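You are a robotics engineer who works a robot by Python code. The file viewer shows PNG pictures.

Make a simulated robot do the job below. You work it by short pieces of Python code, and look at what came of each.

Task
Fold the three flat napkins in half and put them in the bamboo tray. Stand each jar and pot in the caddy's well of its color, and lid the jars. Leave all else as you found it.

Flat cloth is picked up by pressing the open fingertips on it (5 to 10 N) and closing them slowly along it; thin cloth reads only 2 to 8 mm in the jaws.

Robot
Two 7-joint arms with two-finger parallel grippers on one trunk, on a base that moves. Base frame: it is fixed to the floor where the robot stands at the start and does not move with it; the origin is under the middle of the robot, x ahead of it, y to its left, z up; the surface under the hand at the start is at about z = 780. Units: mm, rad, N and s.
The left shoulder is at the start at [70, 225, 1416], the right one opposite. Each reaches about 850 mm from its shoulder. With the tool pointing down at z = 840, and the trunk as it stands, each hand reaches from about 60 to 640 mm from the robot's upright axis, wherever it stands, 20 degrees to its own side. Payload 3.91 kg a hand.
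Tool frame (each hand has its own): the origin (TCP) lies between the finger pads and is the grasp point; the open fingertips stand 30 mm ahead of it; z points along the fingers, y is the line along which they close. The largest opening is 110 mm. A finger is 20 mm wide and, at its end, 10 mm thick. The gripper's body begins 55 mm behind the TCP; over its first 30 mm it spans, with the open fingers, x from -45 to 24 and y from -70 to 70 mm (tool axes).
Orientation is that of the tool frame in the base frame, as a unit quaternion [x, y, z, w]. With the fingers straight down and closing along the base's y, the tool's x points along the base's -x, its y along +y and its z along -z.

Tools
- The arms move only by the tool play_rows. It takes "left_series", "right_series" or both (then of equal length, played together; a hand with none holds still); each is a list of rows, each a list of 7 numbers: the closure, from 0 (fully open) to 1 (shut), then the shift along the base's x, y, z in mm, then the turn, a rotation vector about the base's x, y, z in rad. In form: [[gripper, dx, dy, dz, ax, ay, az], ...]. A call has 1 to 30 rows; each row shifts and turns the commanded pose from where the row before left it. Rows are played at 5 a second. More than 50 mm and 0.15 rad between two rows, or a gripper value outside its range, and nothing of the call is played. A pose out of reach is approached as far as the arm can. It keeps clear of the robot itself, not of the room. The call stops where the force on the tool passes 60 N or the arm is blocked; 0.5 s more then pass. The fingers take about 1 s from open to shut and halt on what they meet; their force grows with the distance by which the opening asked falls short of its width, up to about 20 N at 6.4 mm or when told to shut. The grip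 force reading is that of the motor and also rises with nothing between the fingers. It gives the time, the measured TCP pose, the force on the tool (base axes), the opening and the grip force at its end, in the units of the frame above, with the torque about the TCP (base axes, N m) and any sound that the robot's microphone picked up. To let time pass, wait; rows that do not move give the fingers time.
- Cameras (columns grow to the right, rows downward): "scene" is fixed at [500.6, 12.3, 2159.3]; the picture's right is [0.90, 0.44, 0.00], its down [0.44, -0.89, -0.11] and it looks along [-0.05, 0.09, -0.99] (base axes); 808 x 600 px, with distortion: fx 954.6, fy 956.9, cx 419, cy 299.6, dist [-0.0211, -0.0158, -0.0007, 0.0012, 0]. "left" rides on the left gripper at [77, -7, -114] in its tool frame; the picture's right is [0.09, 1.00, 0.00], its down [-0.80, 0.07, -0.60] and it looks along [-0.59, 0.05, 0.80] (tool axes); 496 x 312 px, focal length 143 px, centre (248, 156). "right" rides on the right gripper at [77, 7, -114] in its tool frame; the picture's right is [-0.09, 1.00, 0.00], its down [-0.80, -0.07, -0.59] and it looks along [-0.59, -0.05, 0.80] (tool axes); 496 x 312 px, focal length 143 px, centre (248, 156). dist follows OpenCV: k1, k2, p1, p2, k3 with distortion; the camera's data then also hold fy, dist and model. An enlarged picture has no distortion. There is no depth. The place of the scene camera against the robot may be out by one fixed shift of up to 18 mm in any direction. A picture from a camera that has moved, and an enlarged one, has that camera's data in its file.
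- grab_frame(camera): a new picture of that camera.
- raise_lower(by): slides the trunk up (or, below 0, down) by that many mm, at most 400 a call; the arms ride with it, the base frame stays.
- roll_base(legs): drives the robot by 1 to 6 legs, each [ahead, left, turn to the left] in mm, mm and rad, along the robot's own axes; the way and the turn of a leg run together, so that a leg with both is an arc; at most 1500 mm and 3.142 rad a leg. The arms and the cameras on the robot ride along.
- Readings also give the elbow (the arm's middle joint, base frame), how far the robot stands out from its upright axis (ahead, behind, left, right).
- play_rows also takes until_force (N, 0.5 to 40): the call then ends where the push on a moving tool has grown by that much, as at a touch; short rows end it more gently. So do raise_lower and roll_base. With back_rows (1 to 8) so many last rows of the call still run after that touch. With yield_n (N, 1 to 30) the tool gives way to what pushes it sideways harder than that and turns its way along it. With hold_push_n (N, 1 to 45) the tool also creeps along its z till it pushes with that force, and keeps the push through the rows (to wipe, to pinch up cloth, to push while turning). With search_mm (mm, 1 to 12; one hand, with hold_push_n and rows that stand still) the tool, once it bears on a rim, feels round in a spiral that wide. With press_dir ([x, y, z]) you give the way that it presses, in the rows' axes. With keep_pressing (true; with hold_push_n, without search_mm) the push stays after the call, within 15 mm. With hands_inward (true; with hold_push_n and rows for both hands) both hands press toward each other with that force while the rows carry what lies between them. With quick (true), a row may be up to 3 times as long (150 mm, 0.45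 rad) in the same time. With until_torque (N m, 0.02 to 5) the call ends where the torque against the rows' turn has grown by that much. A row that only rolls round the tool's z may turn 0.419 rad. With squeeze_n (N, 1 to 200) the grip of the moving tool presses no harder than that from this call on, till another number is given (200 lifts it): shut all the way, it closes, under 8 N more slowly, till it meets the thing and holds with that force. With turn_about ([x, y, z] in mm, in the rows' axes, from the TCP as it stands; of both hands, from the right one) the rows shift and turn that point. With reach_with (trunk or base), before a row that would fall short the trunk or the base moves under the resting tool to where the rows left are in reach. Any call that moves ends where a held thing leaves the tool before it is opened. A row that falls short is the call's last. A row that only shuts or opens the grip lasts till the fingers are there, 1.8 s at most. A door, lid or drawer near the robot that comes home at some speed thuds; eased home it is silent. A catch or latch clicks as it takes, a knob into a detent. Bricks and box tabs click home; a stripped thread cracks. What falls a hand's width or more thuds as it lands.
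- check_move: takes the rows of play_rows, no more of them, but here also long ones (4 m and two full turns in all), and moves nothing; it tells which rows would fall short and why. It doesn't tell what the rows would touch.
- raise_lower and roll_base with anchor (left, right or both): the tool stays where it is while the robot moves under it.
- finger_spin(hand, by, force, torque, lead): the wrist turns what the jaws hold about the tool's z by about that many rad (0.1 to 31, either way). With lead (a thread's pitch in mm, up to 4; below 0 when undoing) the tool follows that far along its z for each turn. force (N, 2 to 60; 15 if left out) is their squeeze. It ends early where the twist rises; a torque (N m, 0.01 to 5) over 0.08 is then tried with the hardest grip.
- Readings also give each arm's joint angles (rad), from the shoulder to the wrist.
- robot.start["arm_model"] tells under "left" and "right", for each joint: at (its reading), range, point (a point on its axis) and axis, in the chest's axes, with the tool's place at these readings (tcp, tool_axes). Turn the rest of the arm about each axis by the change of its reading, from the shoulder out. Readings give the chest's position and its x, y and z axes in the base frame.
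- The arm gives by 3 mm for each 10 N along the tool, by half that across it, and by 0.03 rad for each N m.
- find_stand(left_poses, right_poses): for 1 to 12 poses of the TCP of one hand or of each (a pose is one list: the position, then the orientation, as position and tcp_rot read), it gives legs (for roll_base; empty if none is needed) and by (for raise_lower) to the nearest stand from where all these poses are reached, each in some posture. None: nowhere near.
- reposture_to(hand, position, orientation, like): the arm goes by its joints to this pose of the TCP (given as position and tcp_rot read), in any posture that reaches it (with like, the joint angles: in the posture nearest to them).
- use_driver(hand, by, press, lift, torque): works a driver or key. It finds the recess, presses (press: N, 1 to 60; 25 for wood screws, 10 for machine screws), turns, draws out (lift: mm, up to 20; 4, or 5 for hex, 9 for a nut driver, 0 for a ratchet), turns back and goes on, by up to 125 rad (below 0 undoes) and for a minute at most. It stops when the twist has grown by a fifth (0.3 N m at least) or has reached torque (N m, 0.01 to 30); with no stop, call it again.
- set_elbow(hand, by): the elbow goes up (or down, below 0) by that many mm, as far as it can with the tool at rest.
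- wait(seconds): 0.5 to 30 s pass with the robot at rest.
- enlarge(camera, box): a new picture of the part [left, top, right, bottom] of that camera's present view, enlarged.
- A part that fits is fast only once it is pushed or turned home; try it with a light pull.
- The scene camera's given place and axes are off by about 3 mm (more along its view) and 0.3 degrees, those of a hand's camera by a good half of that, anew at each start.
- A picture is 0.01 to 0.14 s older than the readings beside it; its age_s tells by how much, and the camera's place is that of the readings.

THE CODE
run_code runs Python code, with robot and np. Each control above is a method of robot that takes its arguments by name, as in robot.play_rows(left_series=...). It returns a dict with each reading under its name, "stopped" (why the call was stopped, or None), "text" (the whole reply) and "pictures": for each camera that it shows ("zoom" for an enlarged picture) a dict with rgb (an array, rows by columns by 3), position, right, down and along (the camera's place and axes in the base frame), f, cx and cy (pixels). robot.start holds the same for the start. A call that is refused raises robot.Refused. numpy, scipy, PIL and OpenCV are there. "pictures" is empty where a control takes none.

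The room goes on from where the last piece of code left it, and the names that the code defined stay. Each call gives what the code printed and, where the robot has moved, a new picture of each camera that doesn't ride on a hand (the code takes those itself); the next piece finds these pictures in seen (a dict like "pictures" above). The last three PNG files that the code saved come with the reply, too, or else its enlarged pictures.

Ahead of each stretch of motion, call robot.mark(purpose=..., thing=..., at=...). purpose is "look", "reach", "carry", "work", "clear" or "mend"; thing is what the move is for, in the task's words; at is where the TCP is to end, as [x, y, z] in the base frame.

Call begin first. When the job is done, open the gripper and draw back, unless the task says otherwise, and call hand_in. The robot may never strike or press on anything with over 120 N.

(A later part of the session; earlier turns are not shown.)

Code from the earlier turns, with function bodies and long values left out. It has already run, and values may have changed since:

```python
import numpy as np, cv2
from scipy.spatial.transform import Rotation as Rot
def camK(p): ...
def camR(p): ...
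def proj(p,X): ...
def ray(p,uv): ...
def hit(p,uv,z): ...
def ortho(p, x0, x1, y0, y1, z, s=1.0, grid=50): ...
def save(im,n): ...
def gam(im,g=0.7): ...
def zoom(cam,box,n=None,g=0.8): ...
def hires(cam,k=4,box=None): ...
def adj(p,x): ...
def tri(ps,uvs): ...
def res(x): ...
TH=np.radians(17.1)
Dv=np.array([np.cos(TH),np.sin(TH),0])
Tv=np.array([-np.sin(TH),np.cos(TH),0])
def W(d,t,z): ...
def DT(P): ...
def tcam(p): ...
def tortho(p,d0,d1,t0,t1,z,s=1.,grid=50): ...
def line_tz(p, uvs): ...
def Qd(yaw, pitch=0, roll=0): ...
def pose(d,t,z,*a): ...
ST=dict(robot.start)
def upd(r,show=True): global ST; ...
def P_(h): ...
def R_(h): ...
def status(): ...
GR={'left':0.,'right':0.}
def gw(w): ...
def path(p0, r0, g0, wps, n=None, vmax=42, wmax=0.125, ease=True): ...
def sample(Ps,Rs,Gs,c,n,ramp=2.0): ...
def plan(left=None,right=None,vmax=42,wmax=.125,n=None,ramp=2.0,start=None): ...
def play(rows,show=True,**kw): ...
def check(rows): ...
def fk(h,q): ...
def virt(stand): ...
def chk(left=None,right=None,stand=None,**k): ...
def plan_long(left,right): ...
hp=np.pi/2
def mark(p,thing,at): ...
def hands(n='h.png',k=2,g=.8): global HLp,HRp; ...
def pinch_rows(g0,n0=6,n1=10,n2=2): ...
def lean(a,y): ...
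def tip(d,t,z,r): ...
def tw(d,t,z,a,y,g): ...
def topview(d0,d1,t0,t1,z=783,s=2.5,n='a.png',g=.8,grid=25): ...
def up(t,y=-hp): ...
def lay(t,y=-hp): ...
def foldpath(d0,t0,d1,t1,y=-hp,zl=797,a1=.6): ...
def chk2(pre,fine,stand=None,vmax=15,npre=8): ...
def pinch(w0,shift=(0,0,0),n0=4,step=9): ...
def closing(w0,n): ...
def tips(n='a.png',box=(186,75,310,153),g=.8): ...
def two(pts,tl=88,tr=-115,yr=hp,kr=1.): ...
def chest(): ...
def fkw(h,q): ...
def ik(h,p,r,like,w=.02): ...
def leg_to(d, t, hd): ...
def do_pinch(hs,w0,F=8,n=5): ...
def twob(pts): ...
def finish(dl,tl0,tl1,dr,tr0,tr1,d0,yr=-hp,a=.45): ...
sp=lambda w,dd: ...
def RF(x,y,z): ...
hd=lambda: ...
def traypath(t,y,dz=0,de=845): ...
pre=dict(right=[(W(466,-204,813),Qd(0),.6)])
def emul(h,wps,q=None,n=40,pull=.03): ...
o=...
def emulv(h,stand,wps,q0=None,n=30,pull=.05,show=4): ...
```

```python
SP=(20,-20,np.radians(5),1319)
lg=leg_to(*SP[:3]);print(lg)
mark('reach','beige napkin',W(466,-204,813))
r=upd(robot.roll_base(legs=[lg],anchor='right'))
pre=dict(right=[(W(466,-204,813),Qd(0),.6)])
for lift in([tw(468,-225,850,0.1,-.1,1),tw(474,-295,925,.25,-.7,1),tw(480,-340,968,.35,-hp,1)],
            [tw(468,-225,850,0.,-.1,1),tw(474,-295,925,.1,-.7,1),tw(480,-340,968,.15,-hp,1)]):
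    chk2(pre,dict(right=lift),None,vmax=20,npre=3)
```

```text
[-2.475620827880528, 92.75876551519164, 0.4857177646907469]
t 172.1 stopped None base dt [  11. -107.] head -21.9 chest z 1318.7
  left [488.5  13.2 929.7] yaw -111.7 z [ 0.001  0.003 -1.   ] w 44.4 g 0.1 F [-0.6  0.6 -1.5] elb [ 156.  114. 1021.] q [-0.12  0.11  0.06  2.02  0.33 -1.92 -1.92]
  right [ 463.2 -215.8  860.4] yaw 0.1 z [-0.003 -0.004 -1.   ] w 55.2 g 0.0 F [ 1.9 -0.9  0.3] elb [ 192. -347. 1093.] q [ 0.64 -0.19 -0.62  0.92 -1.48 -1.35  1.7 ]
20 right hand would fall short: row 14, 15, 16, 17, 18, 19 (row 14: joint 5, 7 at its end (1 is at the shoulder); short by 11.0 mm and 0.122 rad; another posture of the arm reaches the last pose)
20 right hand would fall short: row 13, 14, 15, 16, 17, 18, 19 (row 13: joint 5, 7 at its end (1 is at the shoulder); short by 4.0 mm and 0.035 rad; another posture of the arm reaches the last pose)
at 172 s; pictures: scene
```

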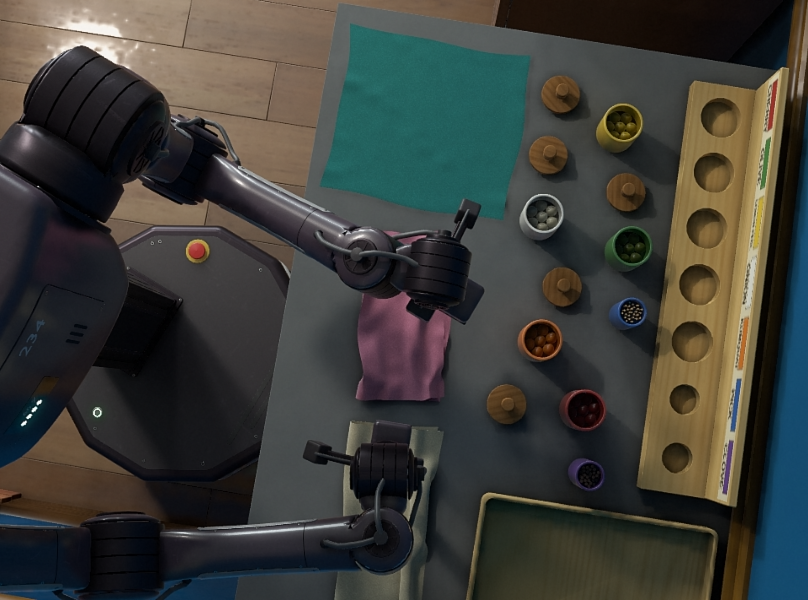

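```python
print(r['text'])
```

```text
time: 172.1
left_position: [463.0, 156.3, 929.7]
left_tcp_rot: [0.735, 0.678, 0.001, -0.001]
left_force: [-0.7, 0.4, -1.5]
left_wrist_torque: [-0.06, -0.23, -0.05]
left_gripper_width: 44.4
left_grasp_force: 0.1
left_joint angles: [-0.122, 0.106, 0.059, 2.025, 0.326, -1.922, -1.922]
left_elbow: [116.0, 155.0, 1021.0]
right_position: [506.2, -70.1, 860.4]
right_tcp_rot: [-0.15, 0.989, -0.002, -0.001]
right_force: [2.1, -0.3, 0.3]
right_wrist_torque: [0.02, 0.35, 0.09]
right_gripper_width: 55.2
right_grasp_force: 0.0
right_joint angles: [0.637, -0.192, -0.62, 0.925, -1.48, -1.353, 1.705]
right_elbow: [285.0, -275.0, 1093.0]
trunk travel left (down, up): [-814.0, 126.0]
robot x, y, heading: [41.6, -98.7, -0.083]
stands out: [550.0, 260.0, 390.0, 290.0]
chest position: [46.3, -97.4, 1318.7]
chest axes: [[0.9966, -0.0824, -0.0034], [0.0824, 0.9966, -0.0008], [0.0034, 0.0005, 1.0]]
cut short: leg 1
at 172 s; pictures: none, as the robot has not moved
```

```python
lg=leg_to(*SP[:3]);print(lg)
r=upd(robot.roll_base(legs=[lg]))
for wp in([(W(468,-150,845),Qd(0),gw(48)),(W(466,-204,814),Qd(0),gw(48))],):
    rows=plan(right=wp,vmax=30);print(len(rows['right_series']),check(rows))
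    chk2(dict(right=wp),dict(right=[tw(468,-225,850,0.1,-.1,1),tw(474,-295,925,.25,-.7,1),tw(480,-340,968,.35,-hp,1)]),None,vmax=20,npre=12)
```

```text
[-3.559460031742746, 87.79276323135501, 0.4687177646907469]
t 174.3 stopped None base dt [ 21. -17.] head 5.5 chest z 1318.7
  left [390.6 307.3 929.2] yaw -84.5 z [-0.001  0.002 -1.   ] w 44.4 g 0.1 F [-0.9  1.1 -1.3] elb [  50.  244. 1020.] q [-0.12  0.11  0.06  2.02  0.33 -1.92 -1.92]
  right [472.6  91.6 860.2] yaw 27.3 z [ 0.001 -0.006 -1.   ] w 55.2 g 0.1 F [ 0.9 -2.1 -0.1] elb [ 291. -150. 1094.] q [ 0.64 -0.19 -0.62  0.92 -1.48 -1.35  1.7 ]
12 right hand would fall short: row 1, 2, 3, 4, 5, 6, 7, 8, 9 (row 1: the arm would meet the robot's body; short by 9.0 mm and 0.017 rad; another posture of the arm reaches the last pose; with reach_with the robot looks for a place from which the rows are in reach)
29 right hand would fall short: row 1, 2, 3, 4, 5, 6, 7, 8, 9, 10, 20, 21, 22, 23, 24, 25, 26, 27, 28 (row 1: the arm would meet the robot's body; short by 24.0 mm and 0.052 rad; another posture of the arm reaches the last pose)
at 174 s; pictures: scene
```

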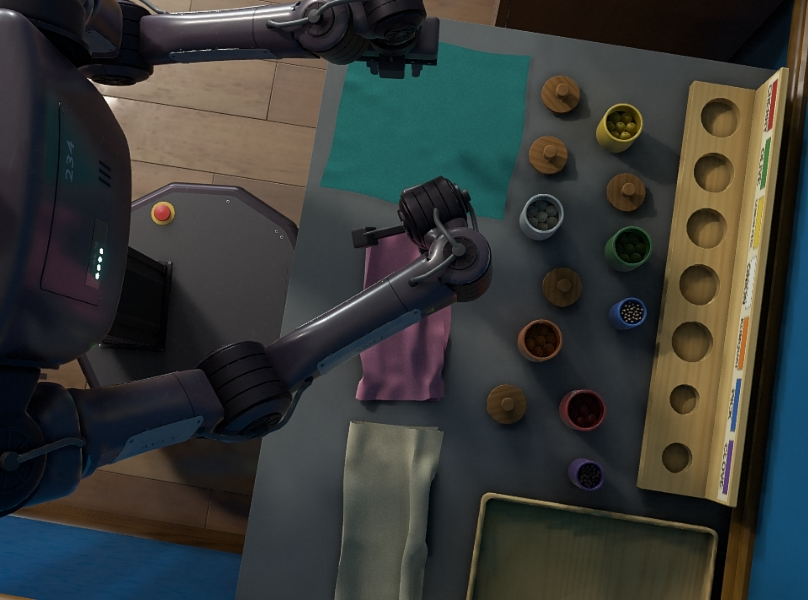

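```python
def repo(h,p,r,like,go=True,zmin=830):
    q1,e=ik(h,p,r,np.array(like,float))
    for _ in range(10): q1,e=ik(h,p,r,np.array([q1[0],like[1],like[2],q1[3],like[4],q1[5],q1[6]]))
    q0=np.array(ST[h+'_joint angles']);print(q1.round(2),round(e,3));zs=[]
    for u in np.linspace(0,1,6):
        a,Rm,pts=fkw(h,q0+u*(q1-q0));zs.append(a[2]);print(DT(a).round(0),DT(Rm[:,2]).round(2),DT(pts[3]).round(0))
    if go and min(zs)>zmin and e<.1:
        return upd(robot.reposture_to(hand=h,position=list(map(float,p)),orientation=list(map(float,r.as_quat())),like=list(map(float,q1))))
r=repo('right',W(466,-204,850),Qd(0),[0,0,0,1.7,0,-1.6,0])
pre=dict(right=[(W(466,-204,813),Qd(0),.6)])
chk2(pre,dict(right=[tw(468,-225,850,0.1,-.1,1),tw(474,-295,925,.25,-.7,1),tw(480,-340,968,.35,-hp,1)]),None,vmax=20,npre=3)
hands();save(gam(tortho(HRp,340,600,-480,-100,783,2.5,25),.8),'a.png')
```

```text
[-0.08 -0.    0.    1.76  0.   -1.69  0.09] 0.0
[470.  89. 862.] [ 0. -0. -1.] [ 291. -150. 1094.]
[491.  81. 859.] [ 0.05  0.07 -1.  ] [ 260. -166. 1068.]
[510.  39. 855.] [ 0.08  0.09 -0.99] [ 226. -183. 1046.]
[516. -30. 849.] [ 0.08  0.06 -1.  ] [ 189. -200. 1031.]
[ 501. -116.  846.] [ 0.04  0.03 -1.  ] [ 149. -218. 1021.]
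[ 466. -204.  850.] [ 0. -0. -1.] [ 108. -235. 1018.]
Traceback (most recent call last):
  File "code77", line 10, in <module>
    r=repo('right',W(466,-204,850),Qd(0),[0,0,0,1.7,0,-1.6,0])
  File "code77", line 9, in repo
    return upd(robot.reposture_to(hand=h,position=list(map(float,p)),orientation=list(map(float,r.as_quat())),like=list(map(float,q1))))
               ~~~~~~~~~~~~~~~~~~^^^^^^^^^^^^^^^^^^^^^^^^^^^^^^^^^^^^^^^^^^^^^^^^^^^^^^^^^^^^^^^^^^^^^^^^^^^^^^^^^^^^^^^^^^^^^^^^^^^^^^
Refused: it found no way there; nothing moved
at 174 s; pictures: scene
```

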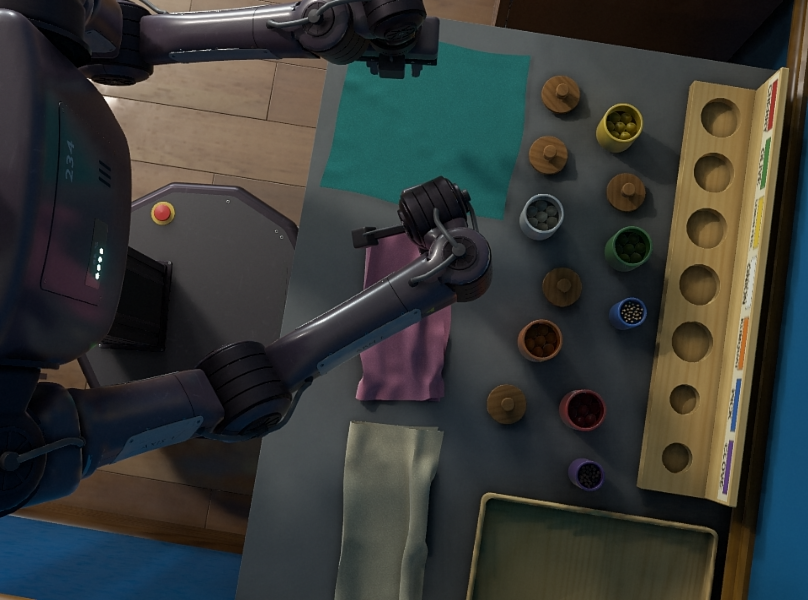

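```python
import re
def ck(rows): return re.sub('; with reach_with[^)]*','',check(rows))
for nm,dp,dr in[('t-',W(0,-15,0),[0,0,0]),('d+',W(10,0,0),[0,0,0]),('d-',W(-10,0,0),[0,0,0]),('z-',[0,0,-8],[0,0,0]),('z+',[0,0,10],[0,0,0]),('yaw-',[0,0,0],[0,0,-.1]),('yaw+',[0,0,0],[0,0,.1]),('t- d+',W(8,-15,0),[0,0,0]),('t- z-',W(0,-15,-5),[0,0,0]),('leanT+',[0,0,0],Dv*.06),('leanT-',[0,0,0],-Dv*.06),('leanF',[0,0,0],-Tv*.06)]:
    print(nm,ck({'right_series':[[GR['right']]+list(map(float,dp))+list(map(float,dr))]*5}))
```

```text
t- right hand would fall short: row 1, 2, 3, 4, 5 (row 1: the arm would meet the robot's body; short by 11.0 mm and 0.0 rad; another posture of the arm reaches the last pose)
d+ every row is in reach
d- right hand would fall short: row 1, 2, 3, 4, 5 (row 1: the arm would meet the robot's body; short by 9.0 mm and 0.0 rad; another posture of the arm reaches the last pose)
z- every row is in reach
z+ right hand would fall short: row 1, 2, 3, 4, 5 (row 1: the arm would meet the robot's body; short by 9.0 mm and 0.0 rad; another posture of the arm reaches the last pose)
yaw- every row is in reach
yaw+ every row is in reach
t- d+ every row is in reach
t- z- every row is in reach
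leanT+ every row is in reach
leanT- right hand would fall short: row 2, 3, 4, 5 (row 2: the arm would meet the robot's body; short by 0.0 mm and 0.052 rad; no clear posture reaches the last pose from here; it does with the base 100.0 mm ahead and 0.0 to the left; it does with the tool turned by [0.192, 0.175, -0.035] rad about the base axes)
leanF every row is in reach
at 174 s; pictures: scene
```

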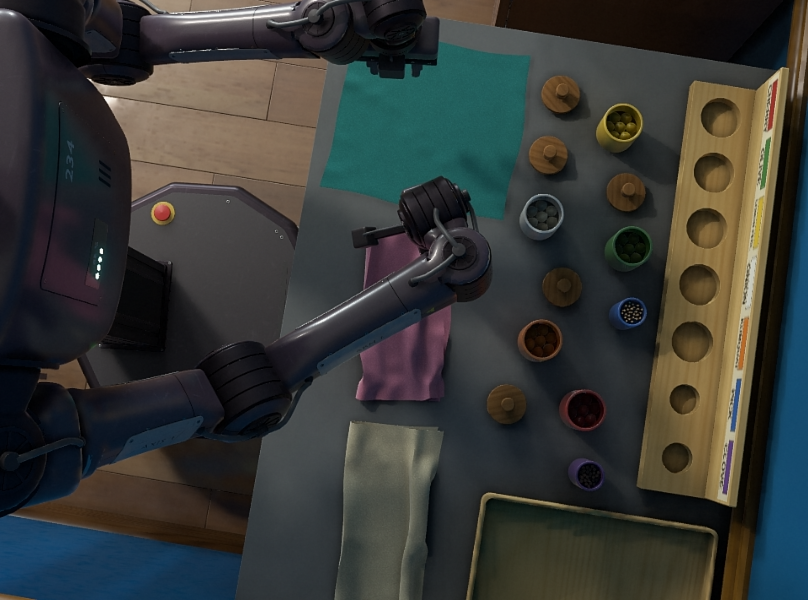

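```python
liftB=[tw(468,-225,850,0.1,-.1,1),tw(474,-295,925,.25,-.7,1),tw(480,-340,968,.35,-hp,1)]
g48=gw(48)
cands=[[(W(510,20,852),Qd(.35),g48),(W(528,-80,850),Qd(.15),g48),(W(500,-175,845),Qd(0),g48),(W(466,-204,828),Qd(0),g48)],
       [(W(515,20,850),lean(.15,.35),g48),(W(535,-80,845),lean(.3,.15),g48),(W(505,-175,842),lean(.2,0),g48),(W(466,-204,828),Qd(0),g48)],
       [(W(520,20,845),Qd(.35),g48),(W(555,-80,845),Qd(.15),g48),(W(520,-185,842),Qd(0),g48),(W(466,-204,828),Qd(0),g48)]]
for wp in cands:
    rows=plan(right=wp,vmax=30);print(len(rows['right_series']),ck(rows))
    chk2(dict(right=wp+[(W(466,-204,813),Qd(0),.6)]),dict(right=liftB),None,vmax=20,npre=14)
```

```text
13 every row is in reach
30 every row is in reach
13 every row is in reach
30 right hand would fall short: row 25, 26, 27, 28, 29, 30 (row 25: joint 5, 7 at its end (1 is at the shoulder); short by 8.0 mm and 0.087 rad; another posture of the arm reaches the last pose)
14 every row is in reach
30 every row is in reach
at 174 s; pictures: scene
```

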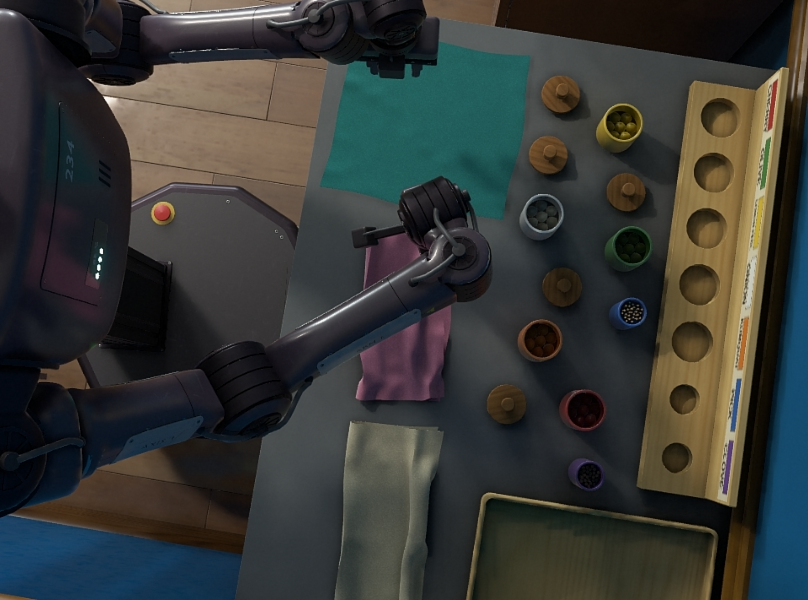

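```python
rows=plan(right=cands[0],vmax=30);r=play(rows)
pre=dict(right=[(W(466,-204,813),Qd(0),.6)])
chk2(pre,dict(right=liftB),None,vmax=20,npre=3)
o=emul('right',pre['right']+liftB,pull=0.02,n=24)
for q,e,err in o[::4]+o[-1:]: print(q.round(2),e.round(0),round(err,2))
hands();save(gam(tortho(HRp,340,600,-480,-100,783,2.5,25),.8),'a.png')
```

```text
t 177.4 stopped None base dt [ 21. -17.] head 5.5 chest z 1318.8
  left [390.9 305.8 929.7] yaw -84.7 z [-0.001  0.002 -1.   ] w 44.4 g 0.1 F [-0.6  1.2 -1.6] elb [  51.  244. 1021.] q [-0.12  0.11  0.06  2.02  0.33 -1.92 -1.92]
  right [ 466.1 -205.7  828.3] yaw 0.1 z [-0.001  0.004 -1.   ] w 48.3 g 0.1 F [ 0.7 -0.5  0.1] elb [ 142. -212. 1021.] q [ 0.05 -0.09  0.3   1.59 -1.18 -1.67  0.98]
20 every row is in reach
[ 0.04 -0.    0.2   1.55 -1.12 -1.58  1.02] [ 141. -238. 1020.] 0.0
[ 0.01 -0.24  0.45  1.88 -1.06 -1.76  0.86] [ 125. -172. 1026.] 0.0
[ 0.03 -0.3   0.56  2.02 -0.9  -1.78  0.86] [ 127. -156. 1030.] 0.0
[ 0.03 -0.31  0.61  2.09 -0.76 -1.77  0.94] [ 128. -154. 1030.] 0.0
[ 0.06 -0.32  0.65  2.13 -0.6  -1.78  1.04] [ 136. -152. 1032.] 0.0
[ 0.06 -0.3   0.65  2.16 -0.46 -1.78  1.18] [ 137. -156. 1031.] 0.0
[ 0.04 -0.28  0.63  2.18 -0.36 -1.76  1.33] [ 132. -162. 1029.] 0.0
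at 177 s; pictures: scene, h.png, a.png
```

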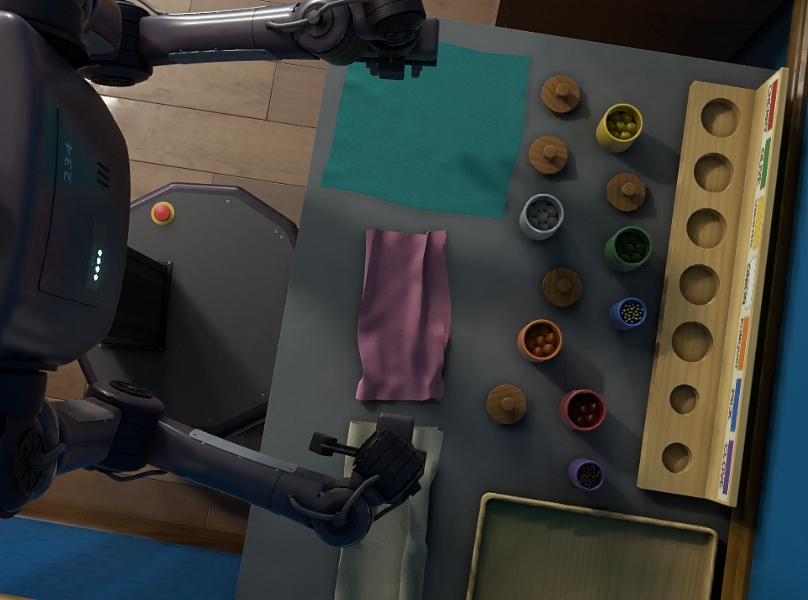

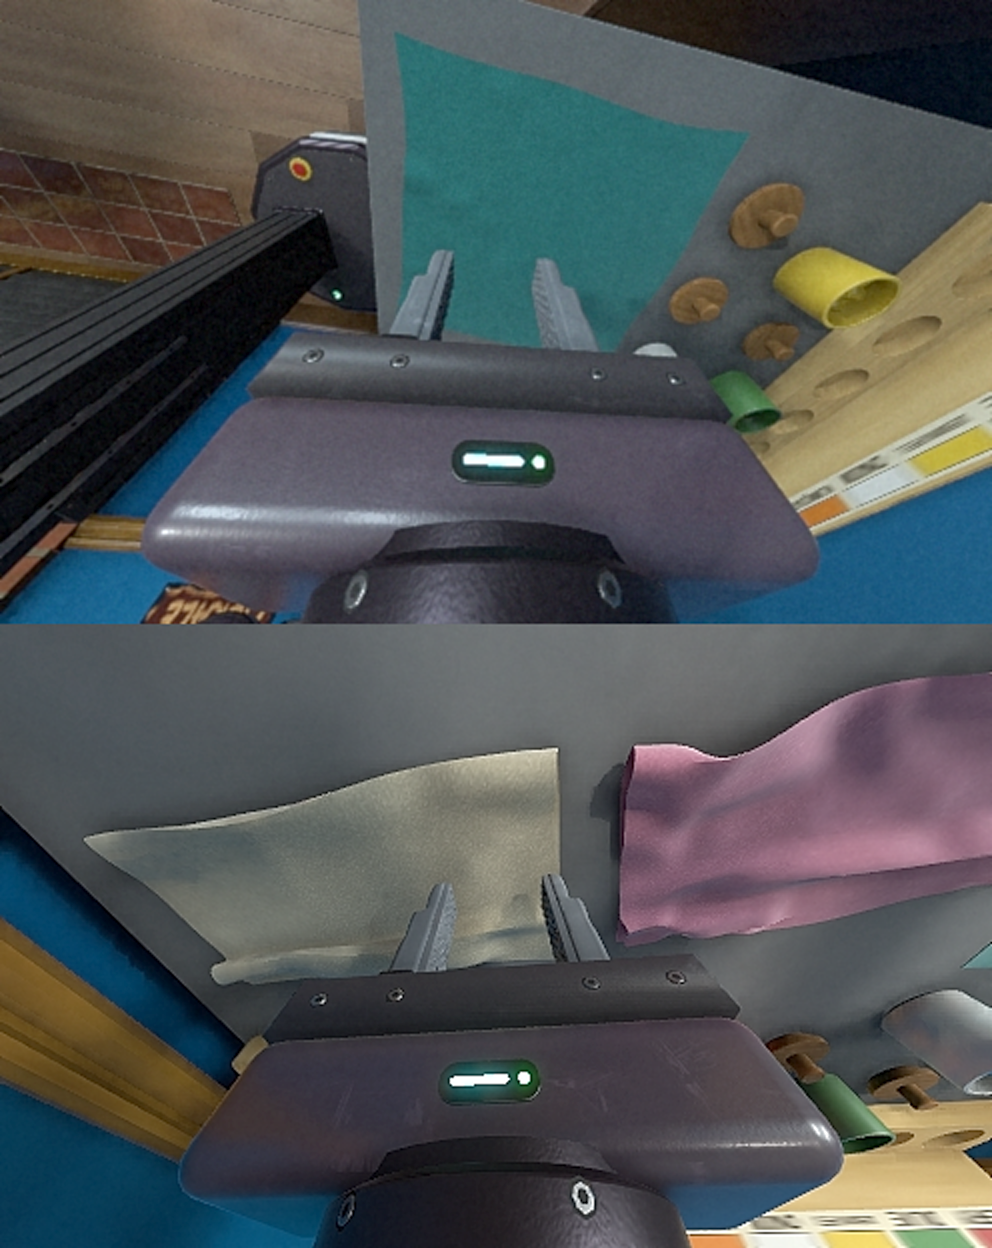

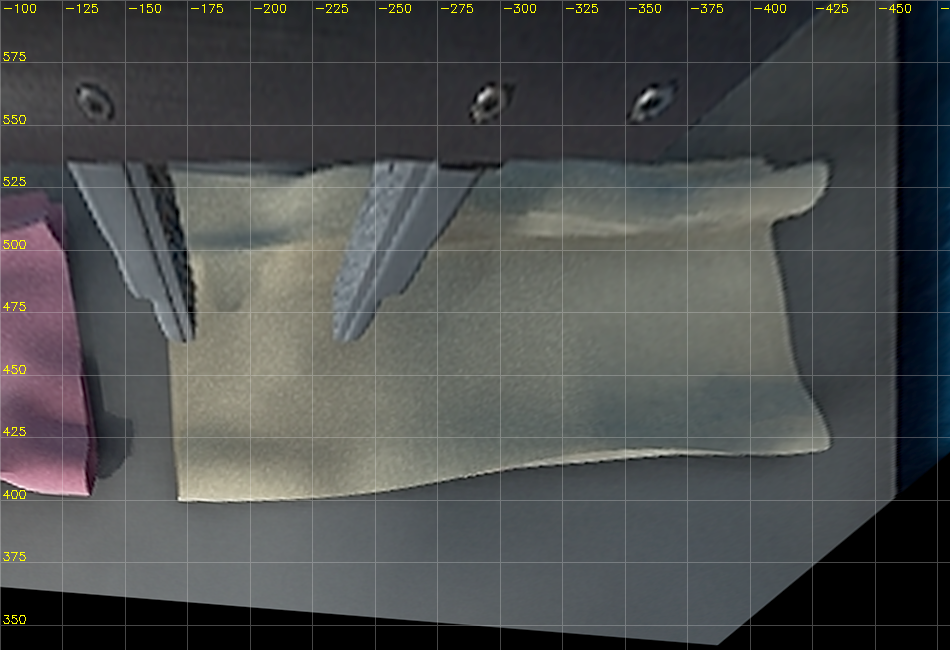

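```python
def do_pinch(hs,w0,F=8,n=5):
    r=play({h+'_series':[[gw(w0),0,0,0,0,0,0]]*5 for h in hs},False,hold_push_n=F)
    print('press',[(h,round(ST[h+'_force'][2],1),round(P_(h)[2],1)) for h in hs])
    r=play({h+'_series':closing(w0,n) for h in hs},hold_push_n=F)
    if r['stopped'] and 'held thing' in r['stopped']:
        w=max(ST[h+'_gripper_width'] for h in hs)
        if w>16: r=play({h+'_series':[[gw(ST[h+'_gripper_width']),0,0,0,0,0,0]]*3+[[gw(12),0,0,0,0,0,0],[1,0,0,0,0,0,0],[1,0,0,0,0,0,0]] for h in hs},hold_push_n=F)
        else: r=play({h+'_series':[[1,0,0,0,0,0,0]]*2 for h in hs})
    return r
r=play(plan(right=[(W(466,-207,814.5),Qd(0),g48)],vmax=14),False)
r=do_pinch(('right',),48,n=4)
def rz(n='a.png',box=(150,50,346,173),cam='right',g=.85):
    b=zoom(cam,box);save(gam(cv2.resize(b['rgb'],None,fx=2,fy=2,interpolation=cv2.INTER_CUBIC),g),n);return b
rz();
```

```text
press [('right', 8.6, np.float64(811.7))]
t 187.3 stopped None base dt [ 21. -17.] head 5.5 chest z 1318.8
  left [390.5 306.2 929.8] yaw -84.7 z [-0.001  0.002 -1.   ] w 44.4 g 0.0 F [-0.5  1.4 -1.3] elb [  51.  244. 1021.] q [-0.12  0.11  0.06  2.02  0.33 -1.92 -1.92]
  right [ 466.1 -204.5  811.7] yaw -0.1 z [ 0.008 -0.001 -1.   ] w 2.3 g 3.7 F [2.4 0.6 8.3] elb [ 140. -239. 1020.] q [ 0.03  0.01  0.2   1.55 -1.14 -1.57  1.03]
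at 187 s; pictures: scene, a.png
```

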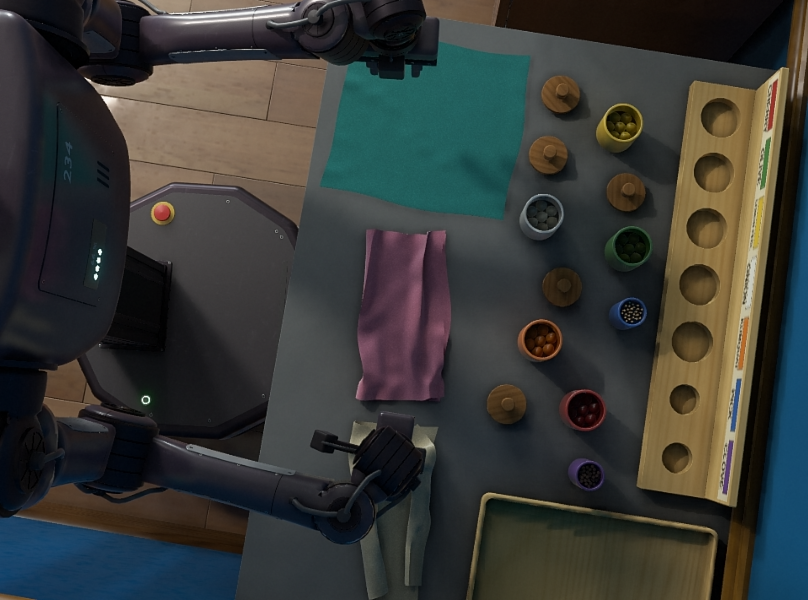

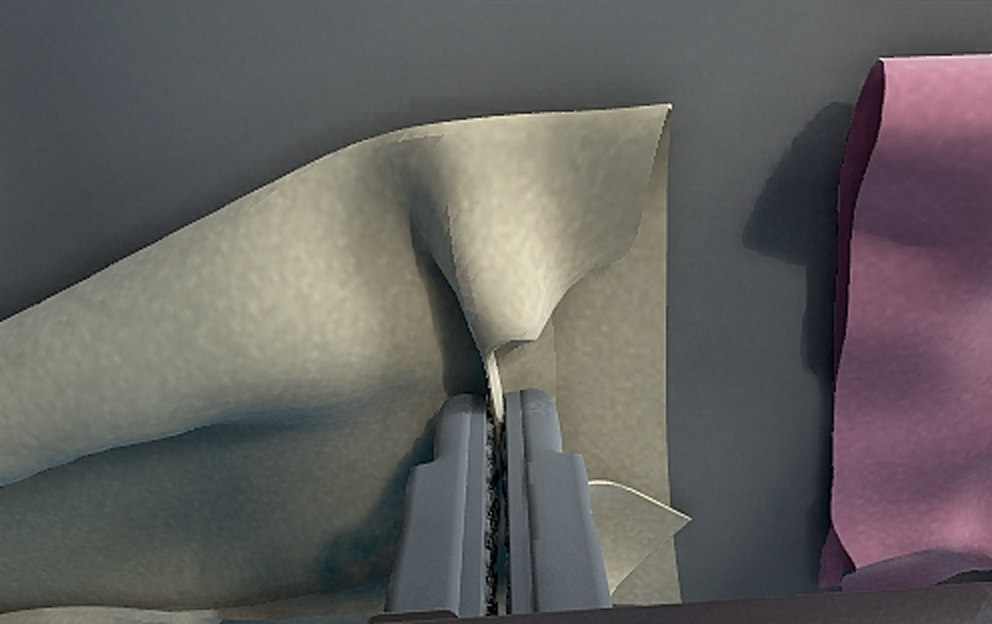

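```python
H1=hires('right',3,[20,30,330,180]);save(gam(cv2.resize(H1['rgb'],None,fx=1.5,fy=1.5,interpolation=cv2.INTER_CUBIC),.85),'a.png')
save(gam(tortho(H1,340,600,-480,-100,783,2.5,25),.8),'b.png')
p=topview(340,600,-480,-100,s=2.5,n='c.png')
```

```text
at 187 s; pictures: a.png, b.png, c.png
```

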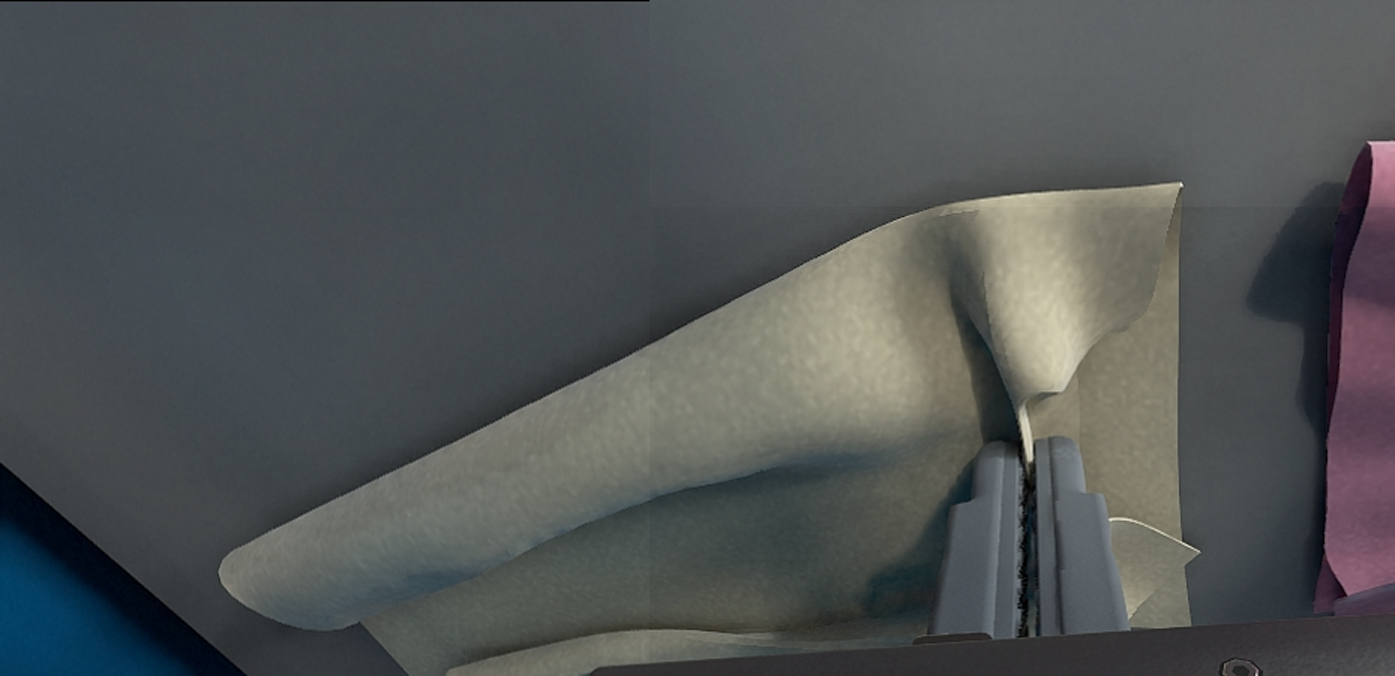

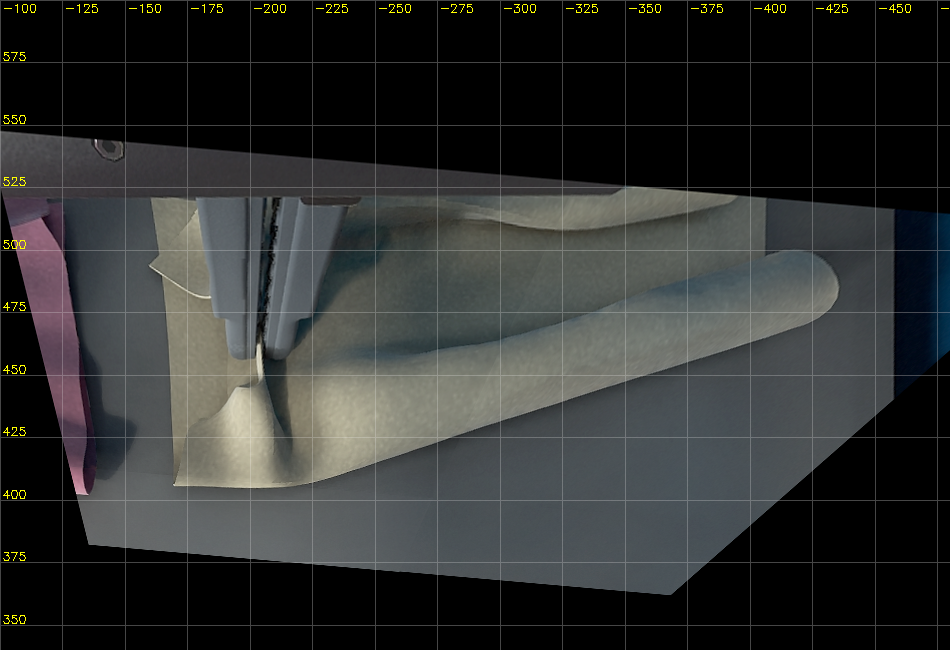

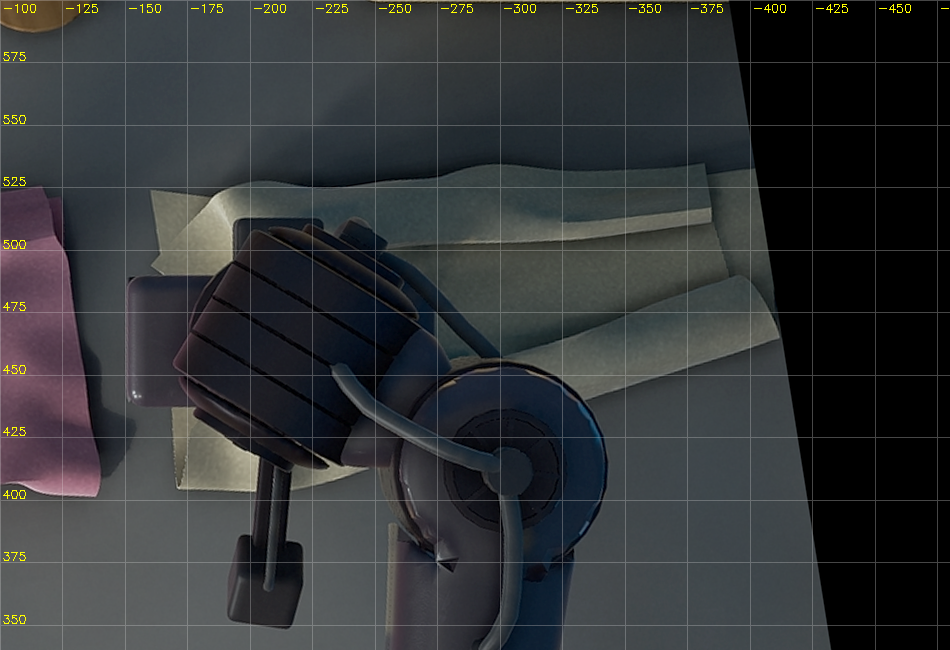

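```python
mark('mend','beige napkin',W(466,-200,818))
r=play(plan(right=[(W(465,-212,815),Qd(0),1),(W(464,-230,815),Qd(0),1)],vmax=7),False)
rz('b.png',box=(20,30,330,180))
r=play({'right_series':[[gw(12)]+list(W(0,3,2))+[0,0,0],[gw(36)]+list(W(0,12,3))+[0,0,0],[gw(62)]+list(W(1,11,0))+[0,0,0],[gw(62),0,0,0,0,0,0]]})
H1=hires('right',3,[20,30,330,180]);save(gam(cv2.resize(H1['rgb'],None,fx=1.5,fy=1.5,interpolation=cv2.INTER_CUBIC),.85),'a.png')
p=topview(340,600,-480,-100,s=2.5,n='c.png')
```

```text
t 190.4 stopped None base dt [ 21. -17.] head 5.5 chest z 1318.8
  left [390.8 305.8 929.8] yaw -84.7 z [ 0.     0.003 -1.   ] w 44.4 g 0.0 F [-0.5  1.4 -1.2] elb [  50.  244. 1021.] q [-0.12  0.11  0.06  2.02  0.33 -1.92 -1.92]
  right [ 464.7 -205.2  817.9] yaw -0.1 z [-0.005 -0.003 -1.   ] w 62.3 g 0.1 F [ 2.1 -0.2 -0.4] elb [ 139. -227. 1020.] q [ 0.03 -0.04  0.24  1.57 -1.14 -1.62  1.  ]
at 190 s; pictures: scene, b.png, a.png, c.png
```

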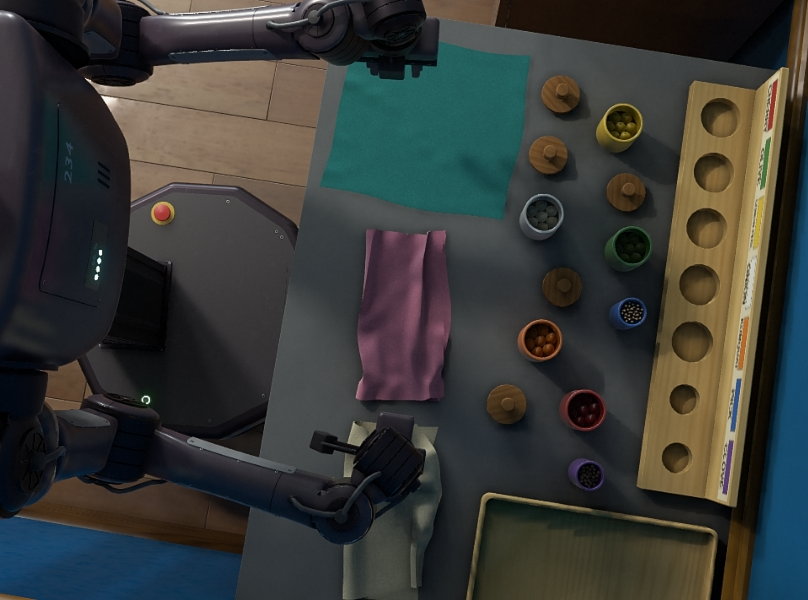

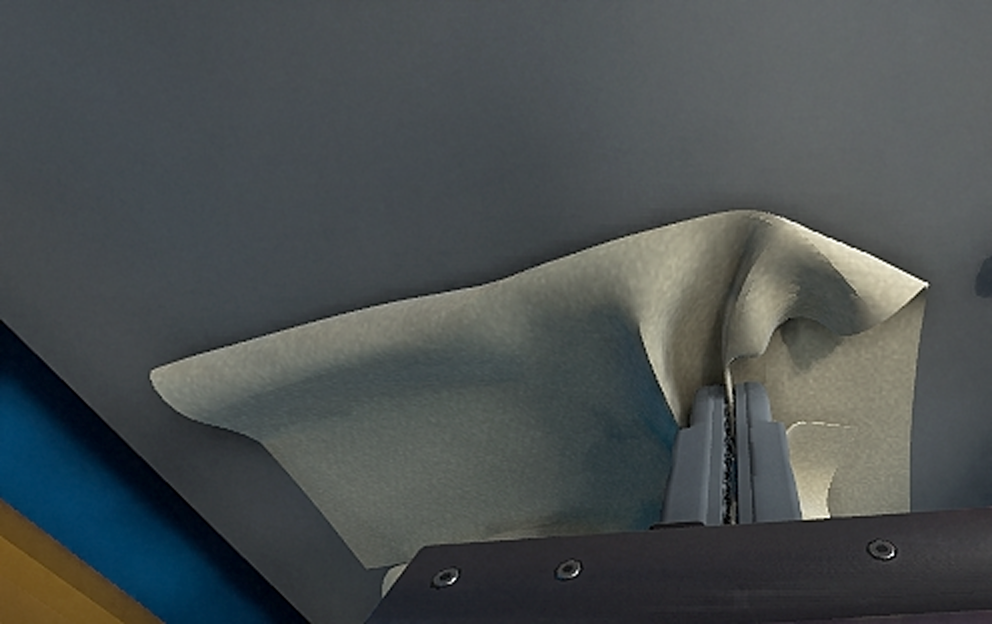

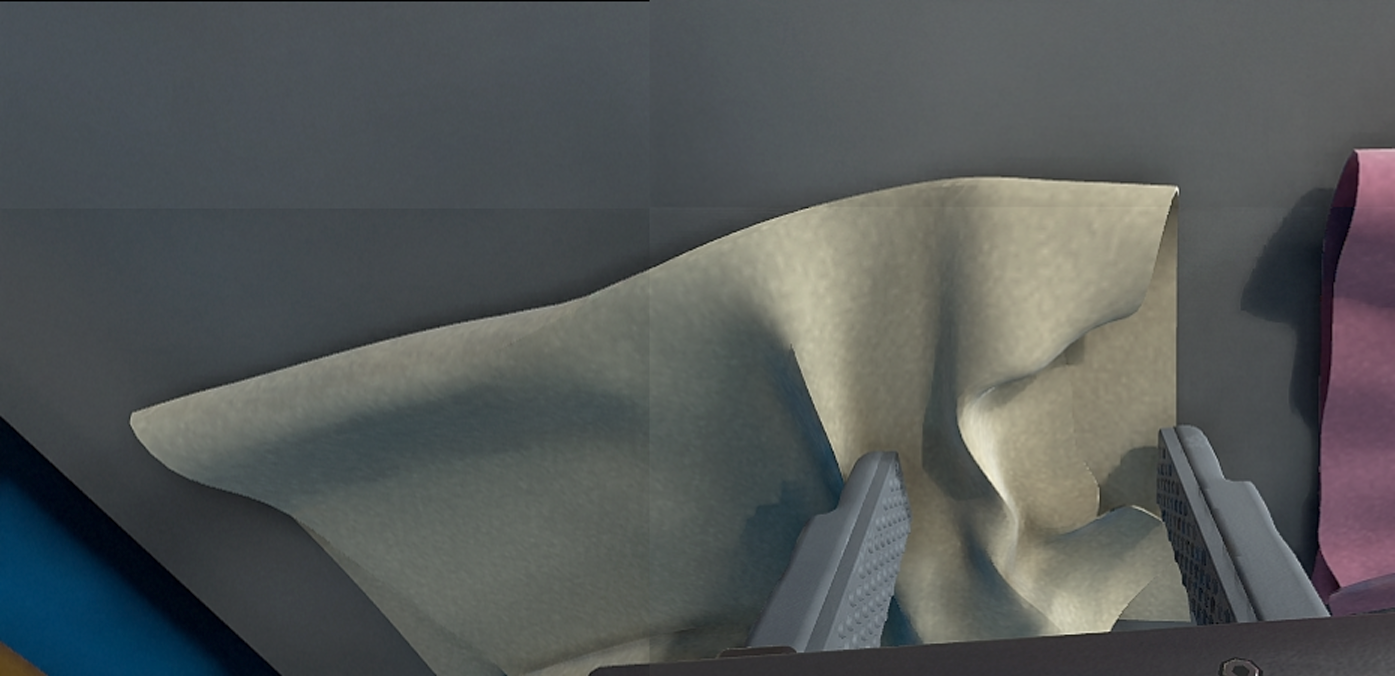

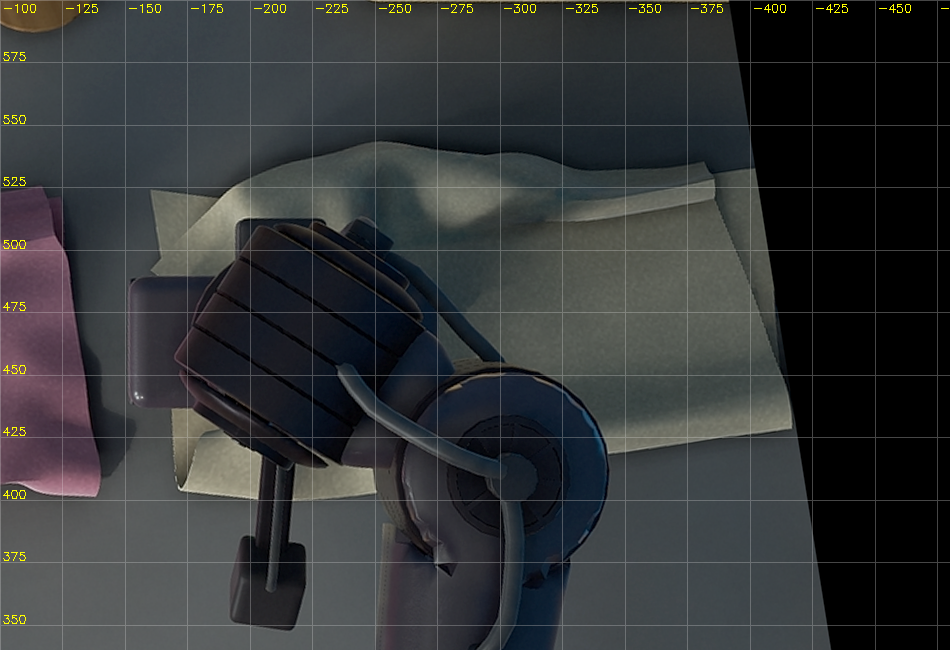

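```python
def onesided(h,w0,u,F=8,step=5.):
    # close while the hand shifts along u (unit vector toward the finger that is to stand still)
    r=play({h+'_series':[[gw(w0),0,0,0,0,0,0]]*5},False,hold_push_n=F)
    print('press',round(ST[h+'_force'][2],1),DT(P_(h)).round(1))
    p0=P_(h);ws=list(np.arange(w0-step,9,-step))+[0.]
    def rows_from(w):
        out=[]
        for x in ws:
            if x<w-2: out.append([gw(x)]+list(map(float,u*(w-max(x,3))/2))+[0,0,0]);w=x
        return out+[[1,0,0,0,0,0,0]]*2
    r=play({h+'_series':rows_from(w0)},hold_push_n=F)
    for _ in range(2):
        if r['stopped'] and 'held thing' in r['stopped']:
            w=ST[h+'_gripper_width']
            r=play({h+'_series':[[gw(w),0,0,0,0,0,0]]*3+rows_from(w)},hold_push_n=F) if w>14 else play({h+'_series':[[1,0,0,0,0,0,0]]*2})
    return r
rt=Rot.from_rotvec(-Dv*0.0)*Qd(0)
# tilt so that the outer (+t) finger is 0.5 mm lower
rt=Rot.from_rotvec(-Dv*0.008)*Qd(0);print(DT(rt.apply([0,36,30])),DT(rt.apply([0,-36,30])))
mark('work','beige napkin',W(463,-238,811))
r=play(plan(right=[(W(463,-208,813.5),rt,gw(62))],vmax=8),False)
r=onesided('right',62,-Tv)
H1=hires('right',3,[60,30,370,180]);save(gam(cv2.resize(H1['rgb'],None,fx=1.5,fy=1.5,interpolation=cv2.INTER_CUBIC),.85),'a.png')
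p=topview(340,600,-480,-100,s=2.5,n='c.png')
```

```text
[ 1.43238287e-15  3.57588506e+01 -3.02870369e+01] [-4.15580299e-15 -3.62388454e+01 -2.97110431e+01]
press 8.5 [ 463.4 -207.6  811.4]
t 195.3 stopped None base dt [ 21. -17.] head 5.5 chest z 1318.8
  left [390.4 306.8 929.6] yaw -84.5 z [-0.001  0.002 -1.   ] w 44.4 g 0.0 F [-0.2  1.2 -1.5] elb [  51.  244. 1021.] q [-0.12  0.11  0.06  2.02  0.32 -1.92 -1.92]
  right [ 463.  -235.   811.5] yaw 0.0 z [ 0.001 -0.004 -1.   ] w 3.2 g 5.6 F [2.2 4.8 6.3] elb [ 138. -239. 1020.] q [ 0.03  0.    0.3   1.55 -1.16 -1.58  0.96]
at 195 s; pictures: scene, a.png, c.png
```

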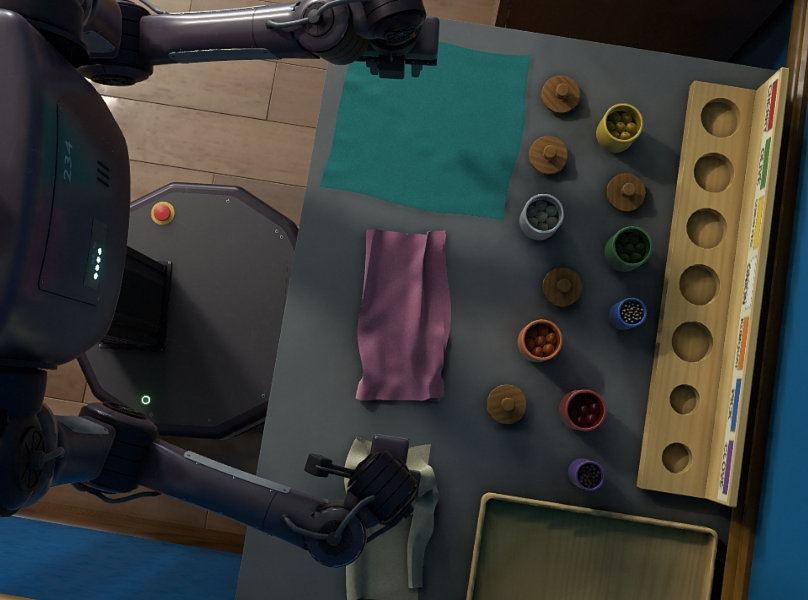

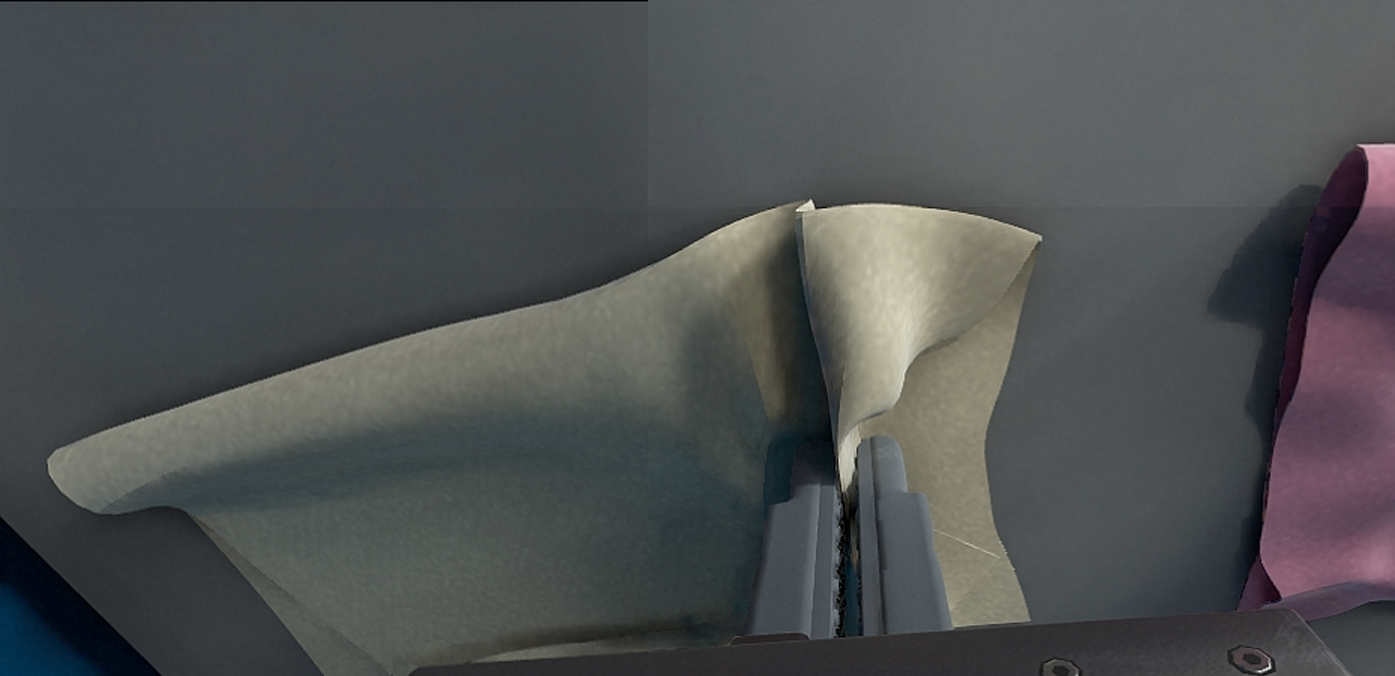

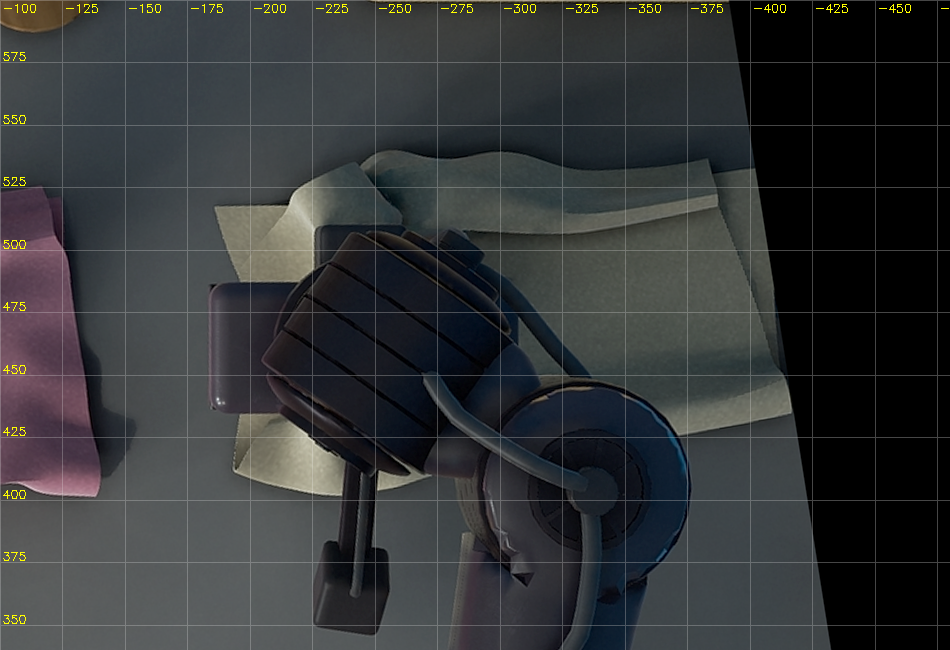

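```python
mark('carry','beige napkin',W(845,-340,818))
rows=plan(right=[tw(466,-250,830,0.05,-.03,1),tw(470,-285,890,.15,-.35,1)],vmax=16);print(ck(rows))
r=play(rows);hands()
rz('a.png',box=(130,30,370,180));p=topview(340,600,-480,-100,s=2.5,n='c.png')
```

```text
every row is in reach
t 198.5 stopped None base dt [ 21. -17.] head 5.5 chest z 1319.0
  left [390.9 305.8 929.8] yaw -84.7 z [ 0.     0.003 -1.   ] w 44.4 g 0.0 F [-0.7  1.  -1.6] elb [  51.  244. 1021.] q [-0.12  0.11  0.06  2.02  0.33 -1.92 -1.92]
  right [ 464.6 -288.2  917.8] yaw -20.3 z [ 0.148  0.001 -0.989] w 3.0 g 4.6 F [ 1.4  1.  -1. ] elb [ 102. -195. 1021.] q [-0.08 -0.16  0.41  2.   -0.42 -1.74  0.42]
at 198 s; pictures: scene, h.png, a.png, c.png
```

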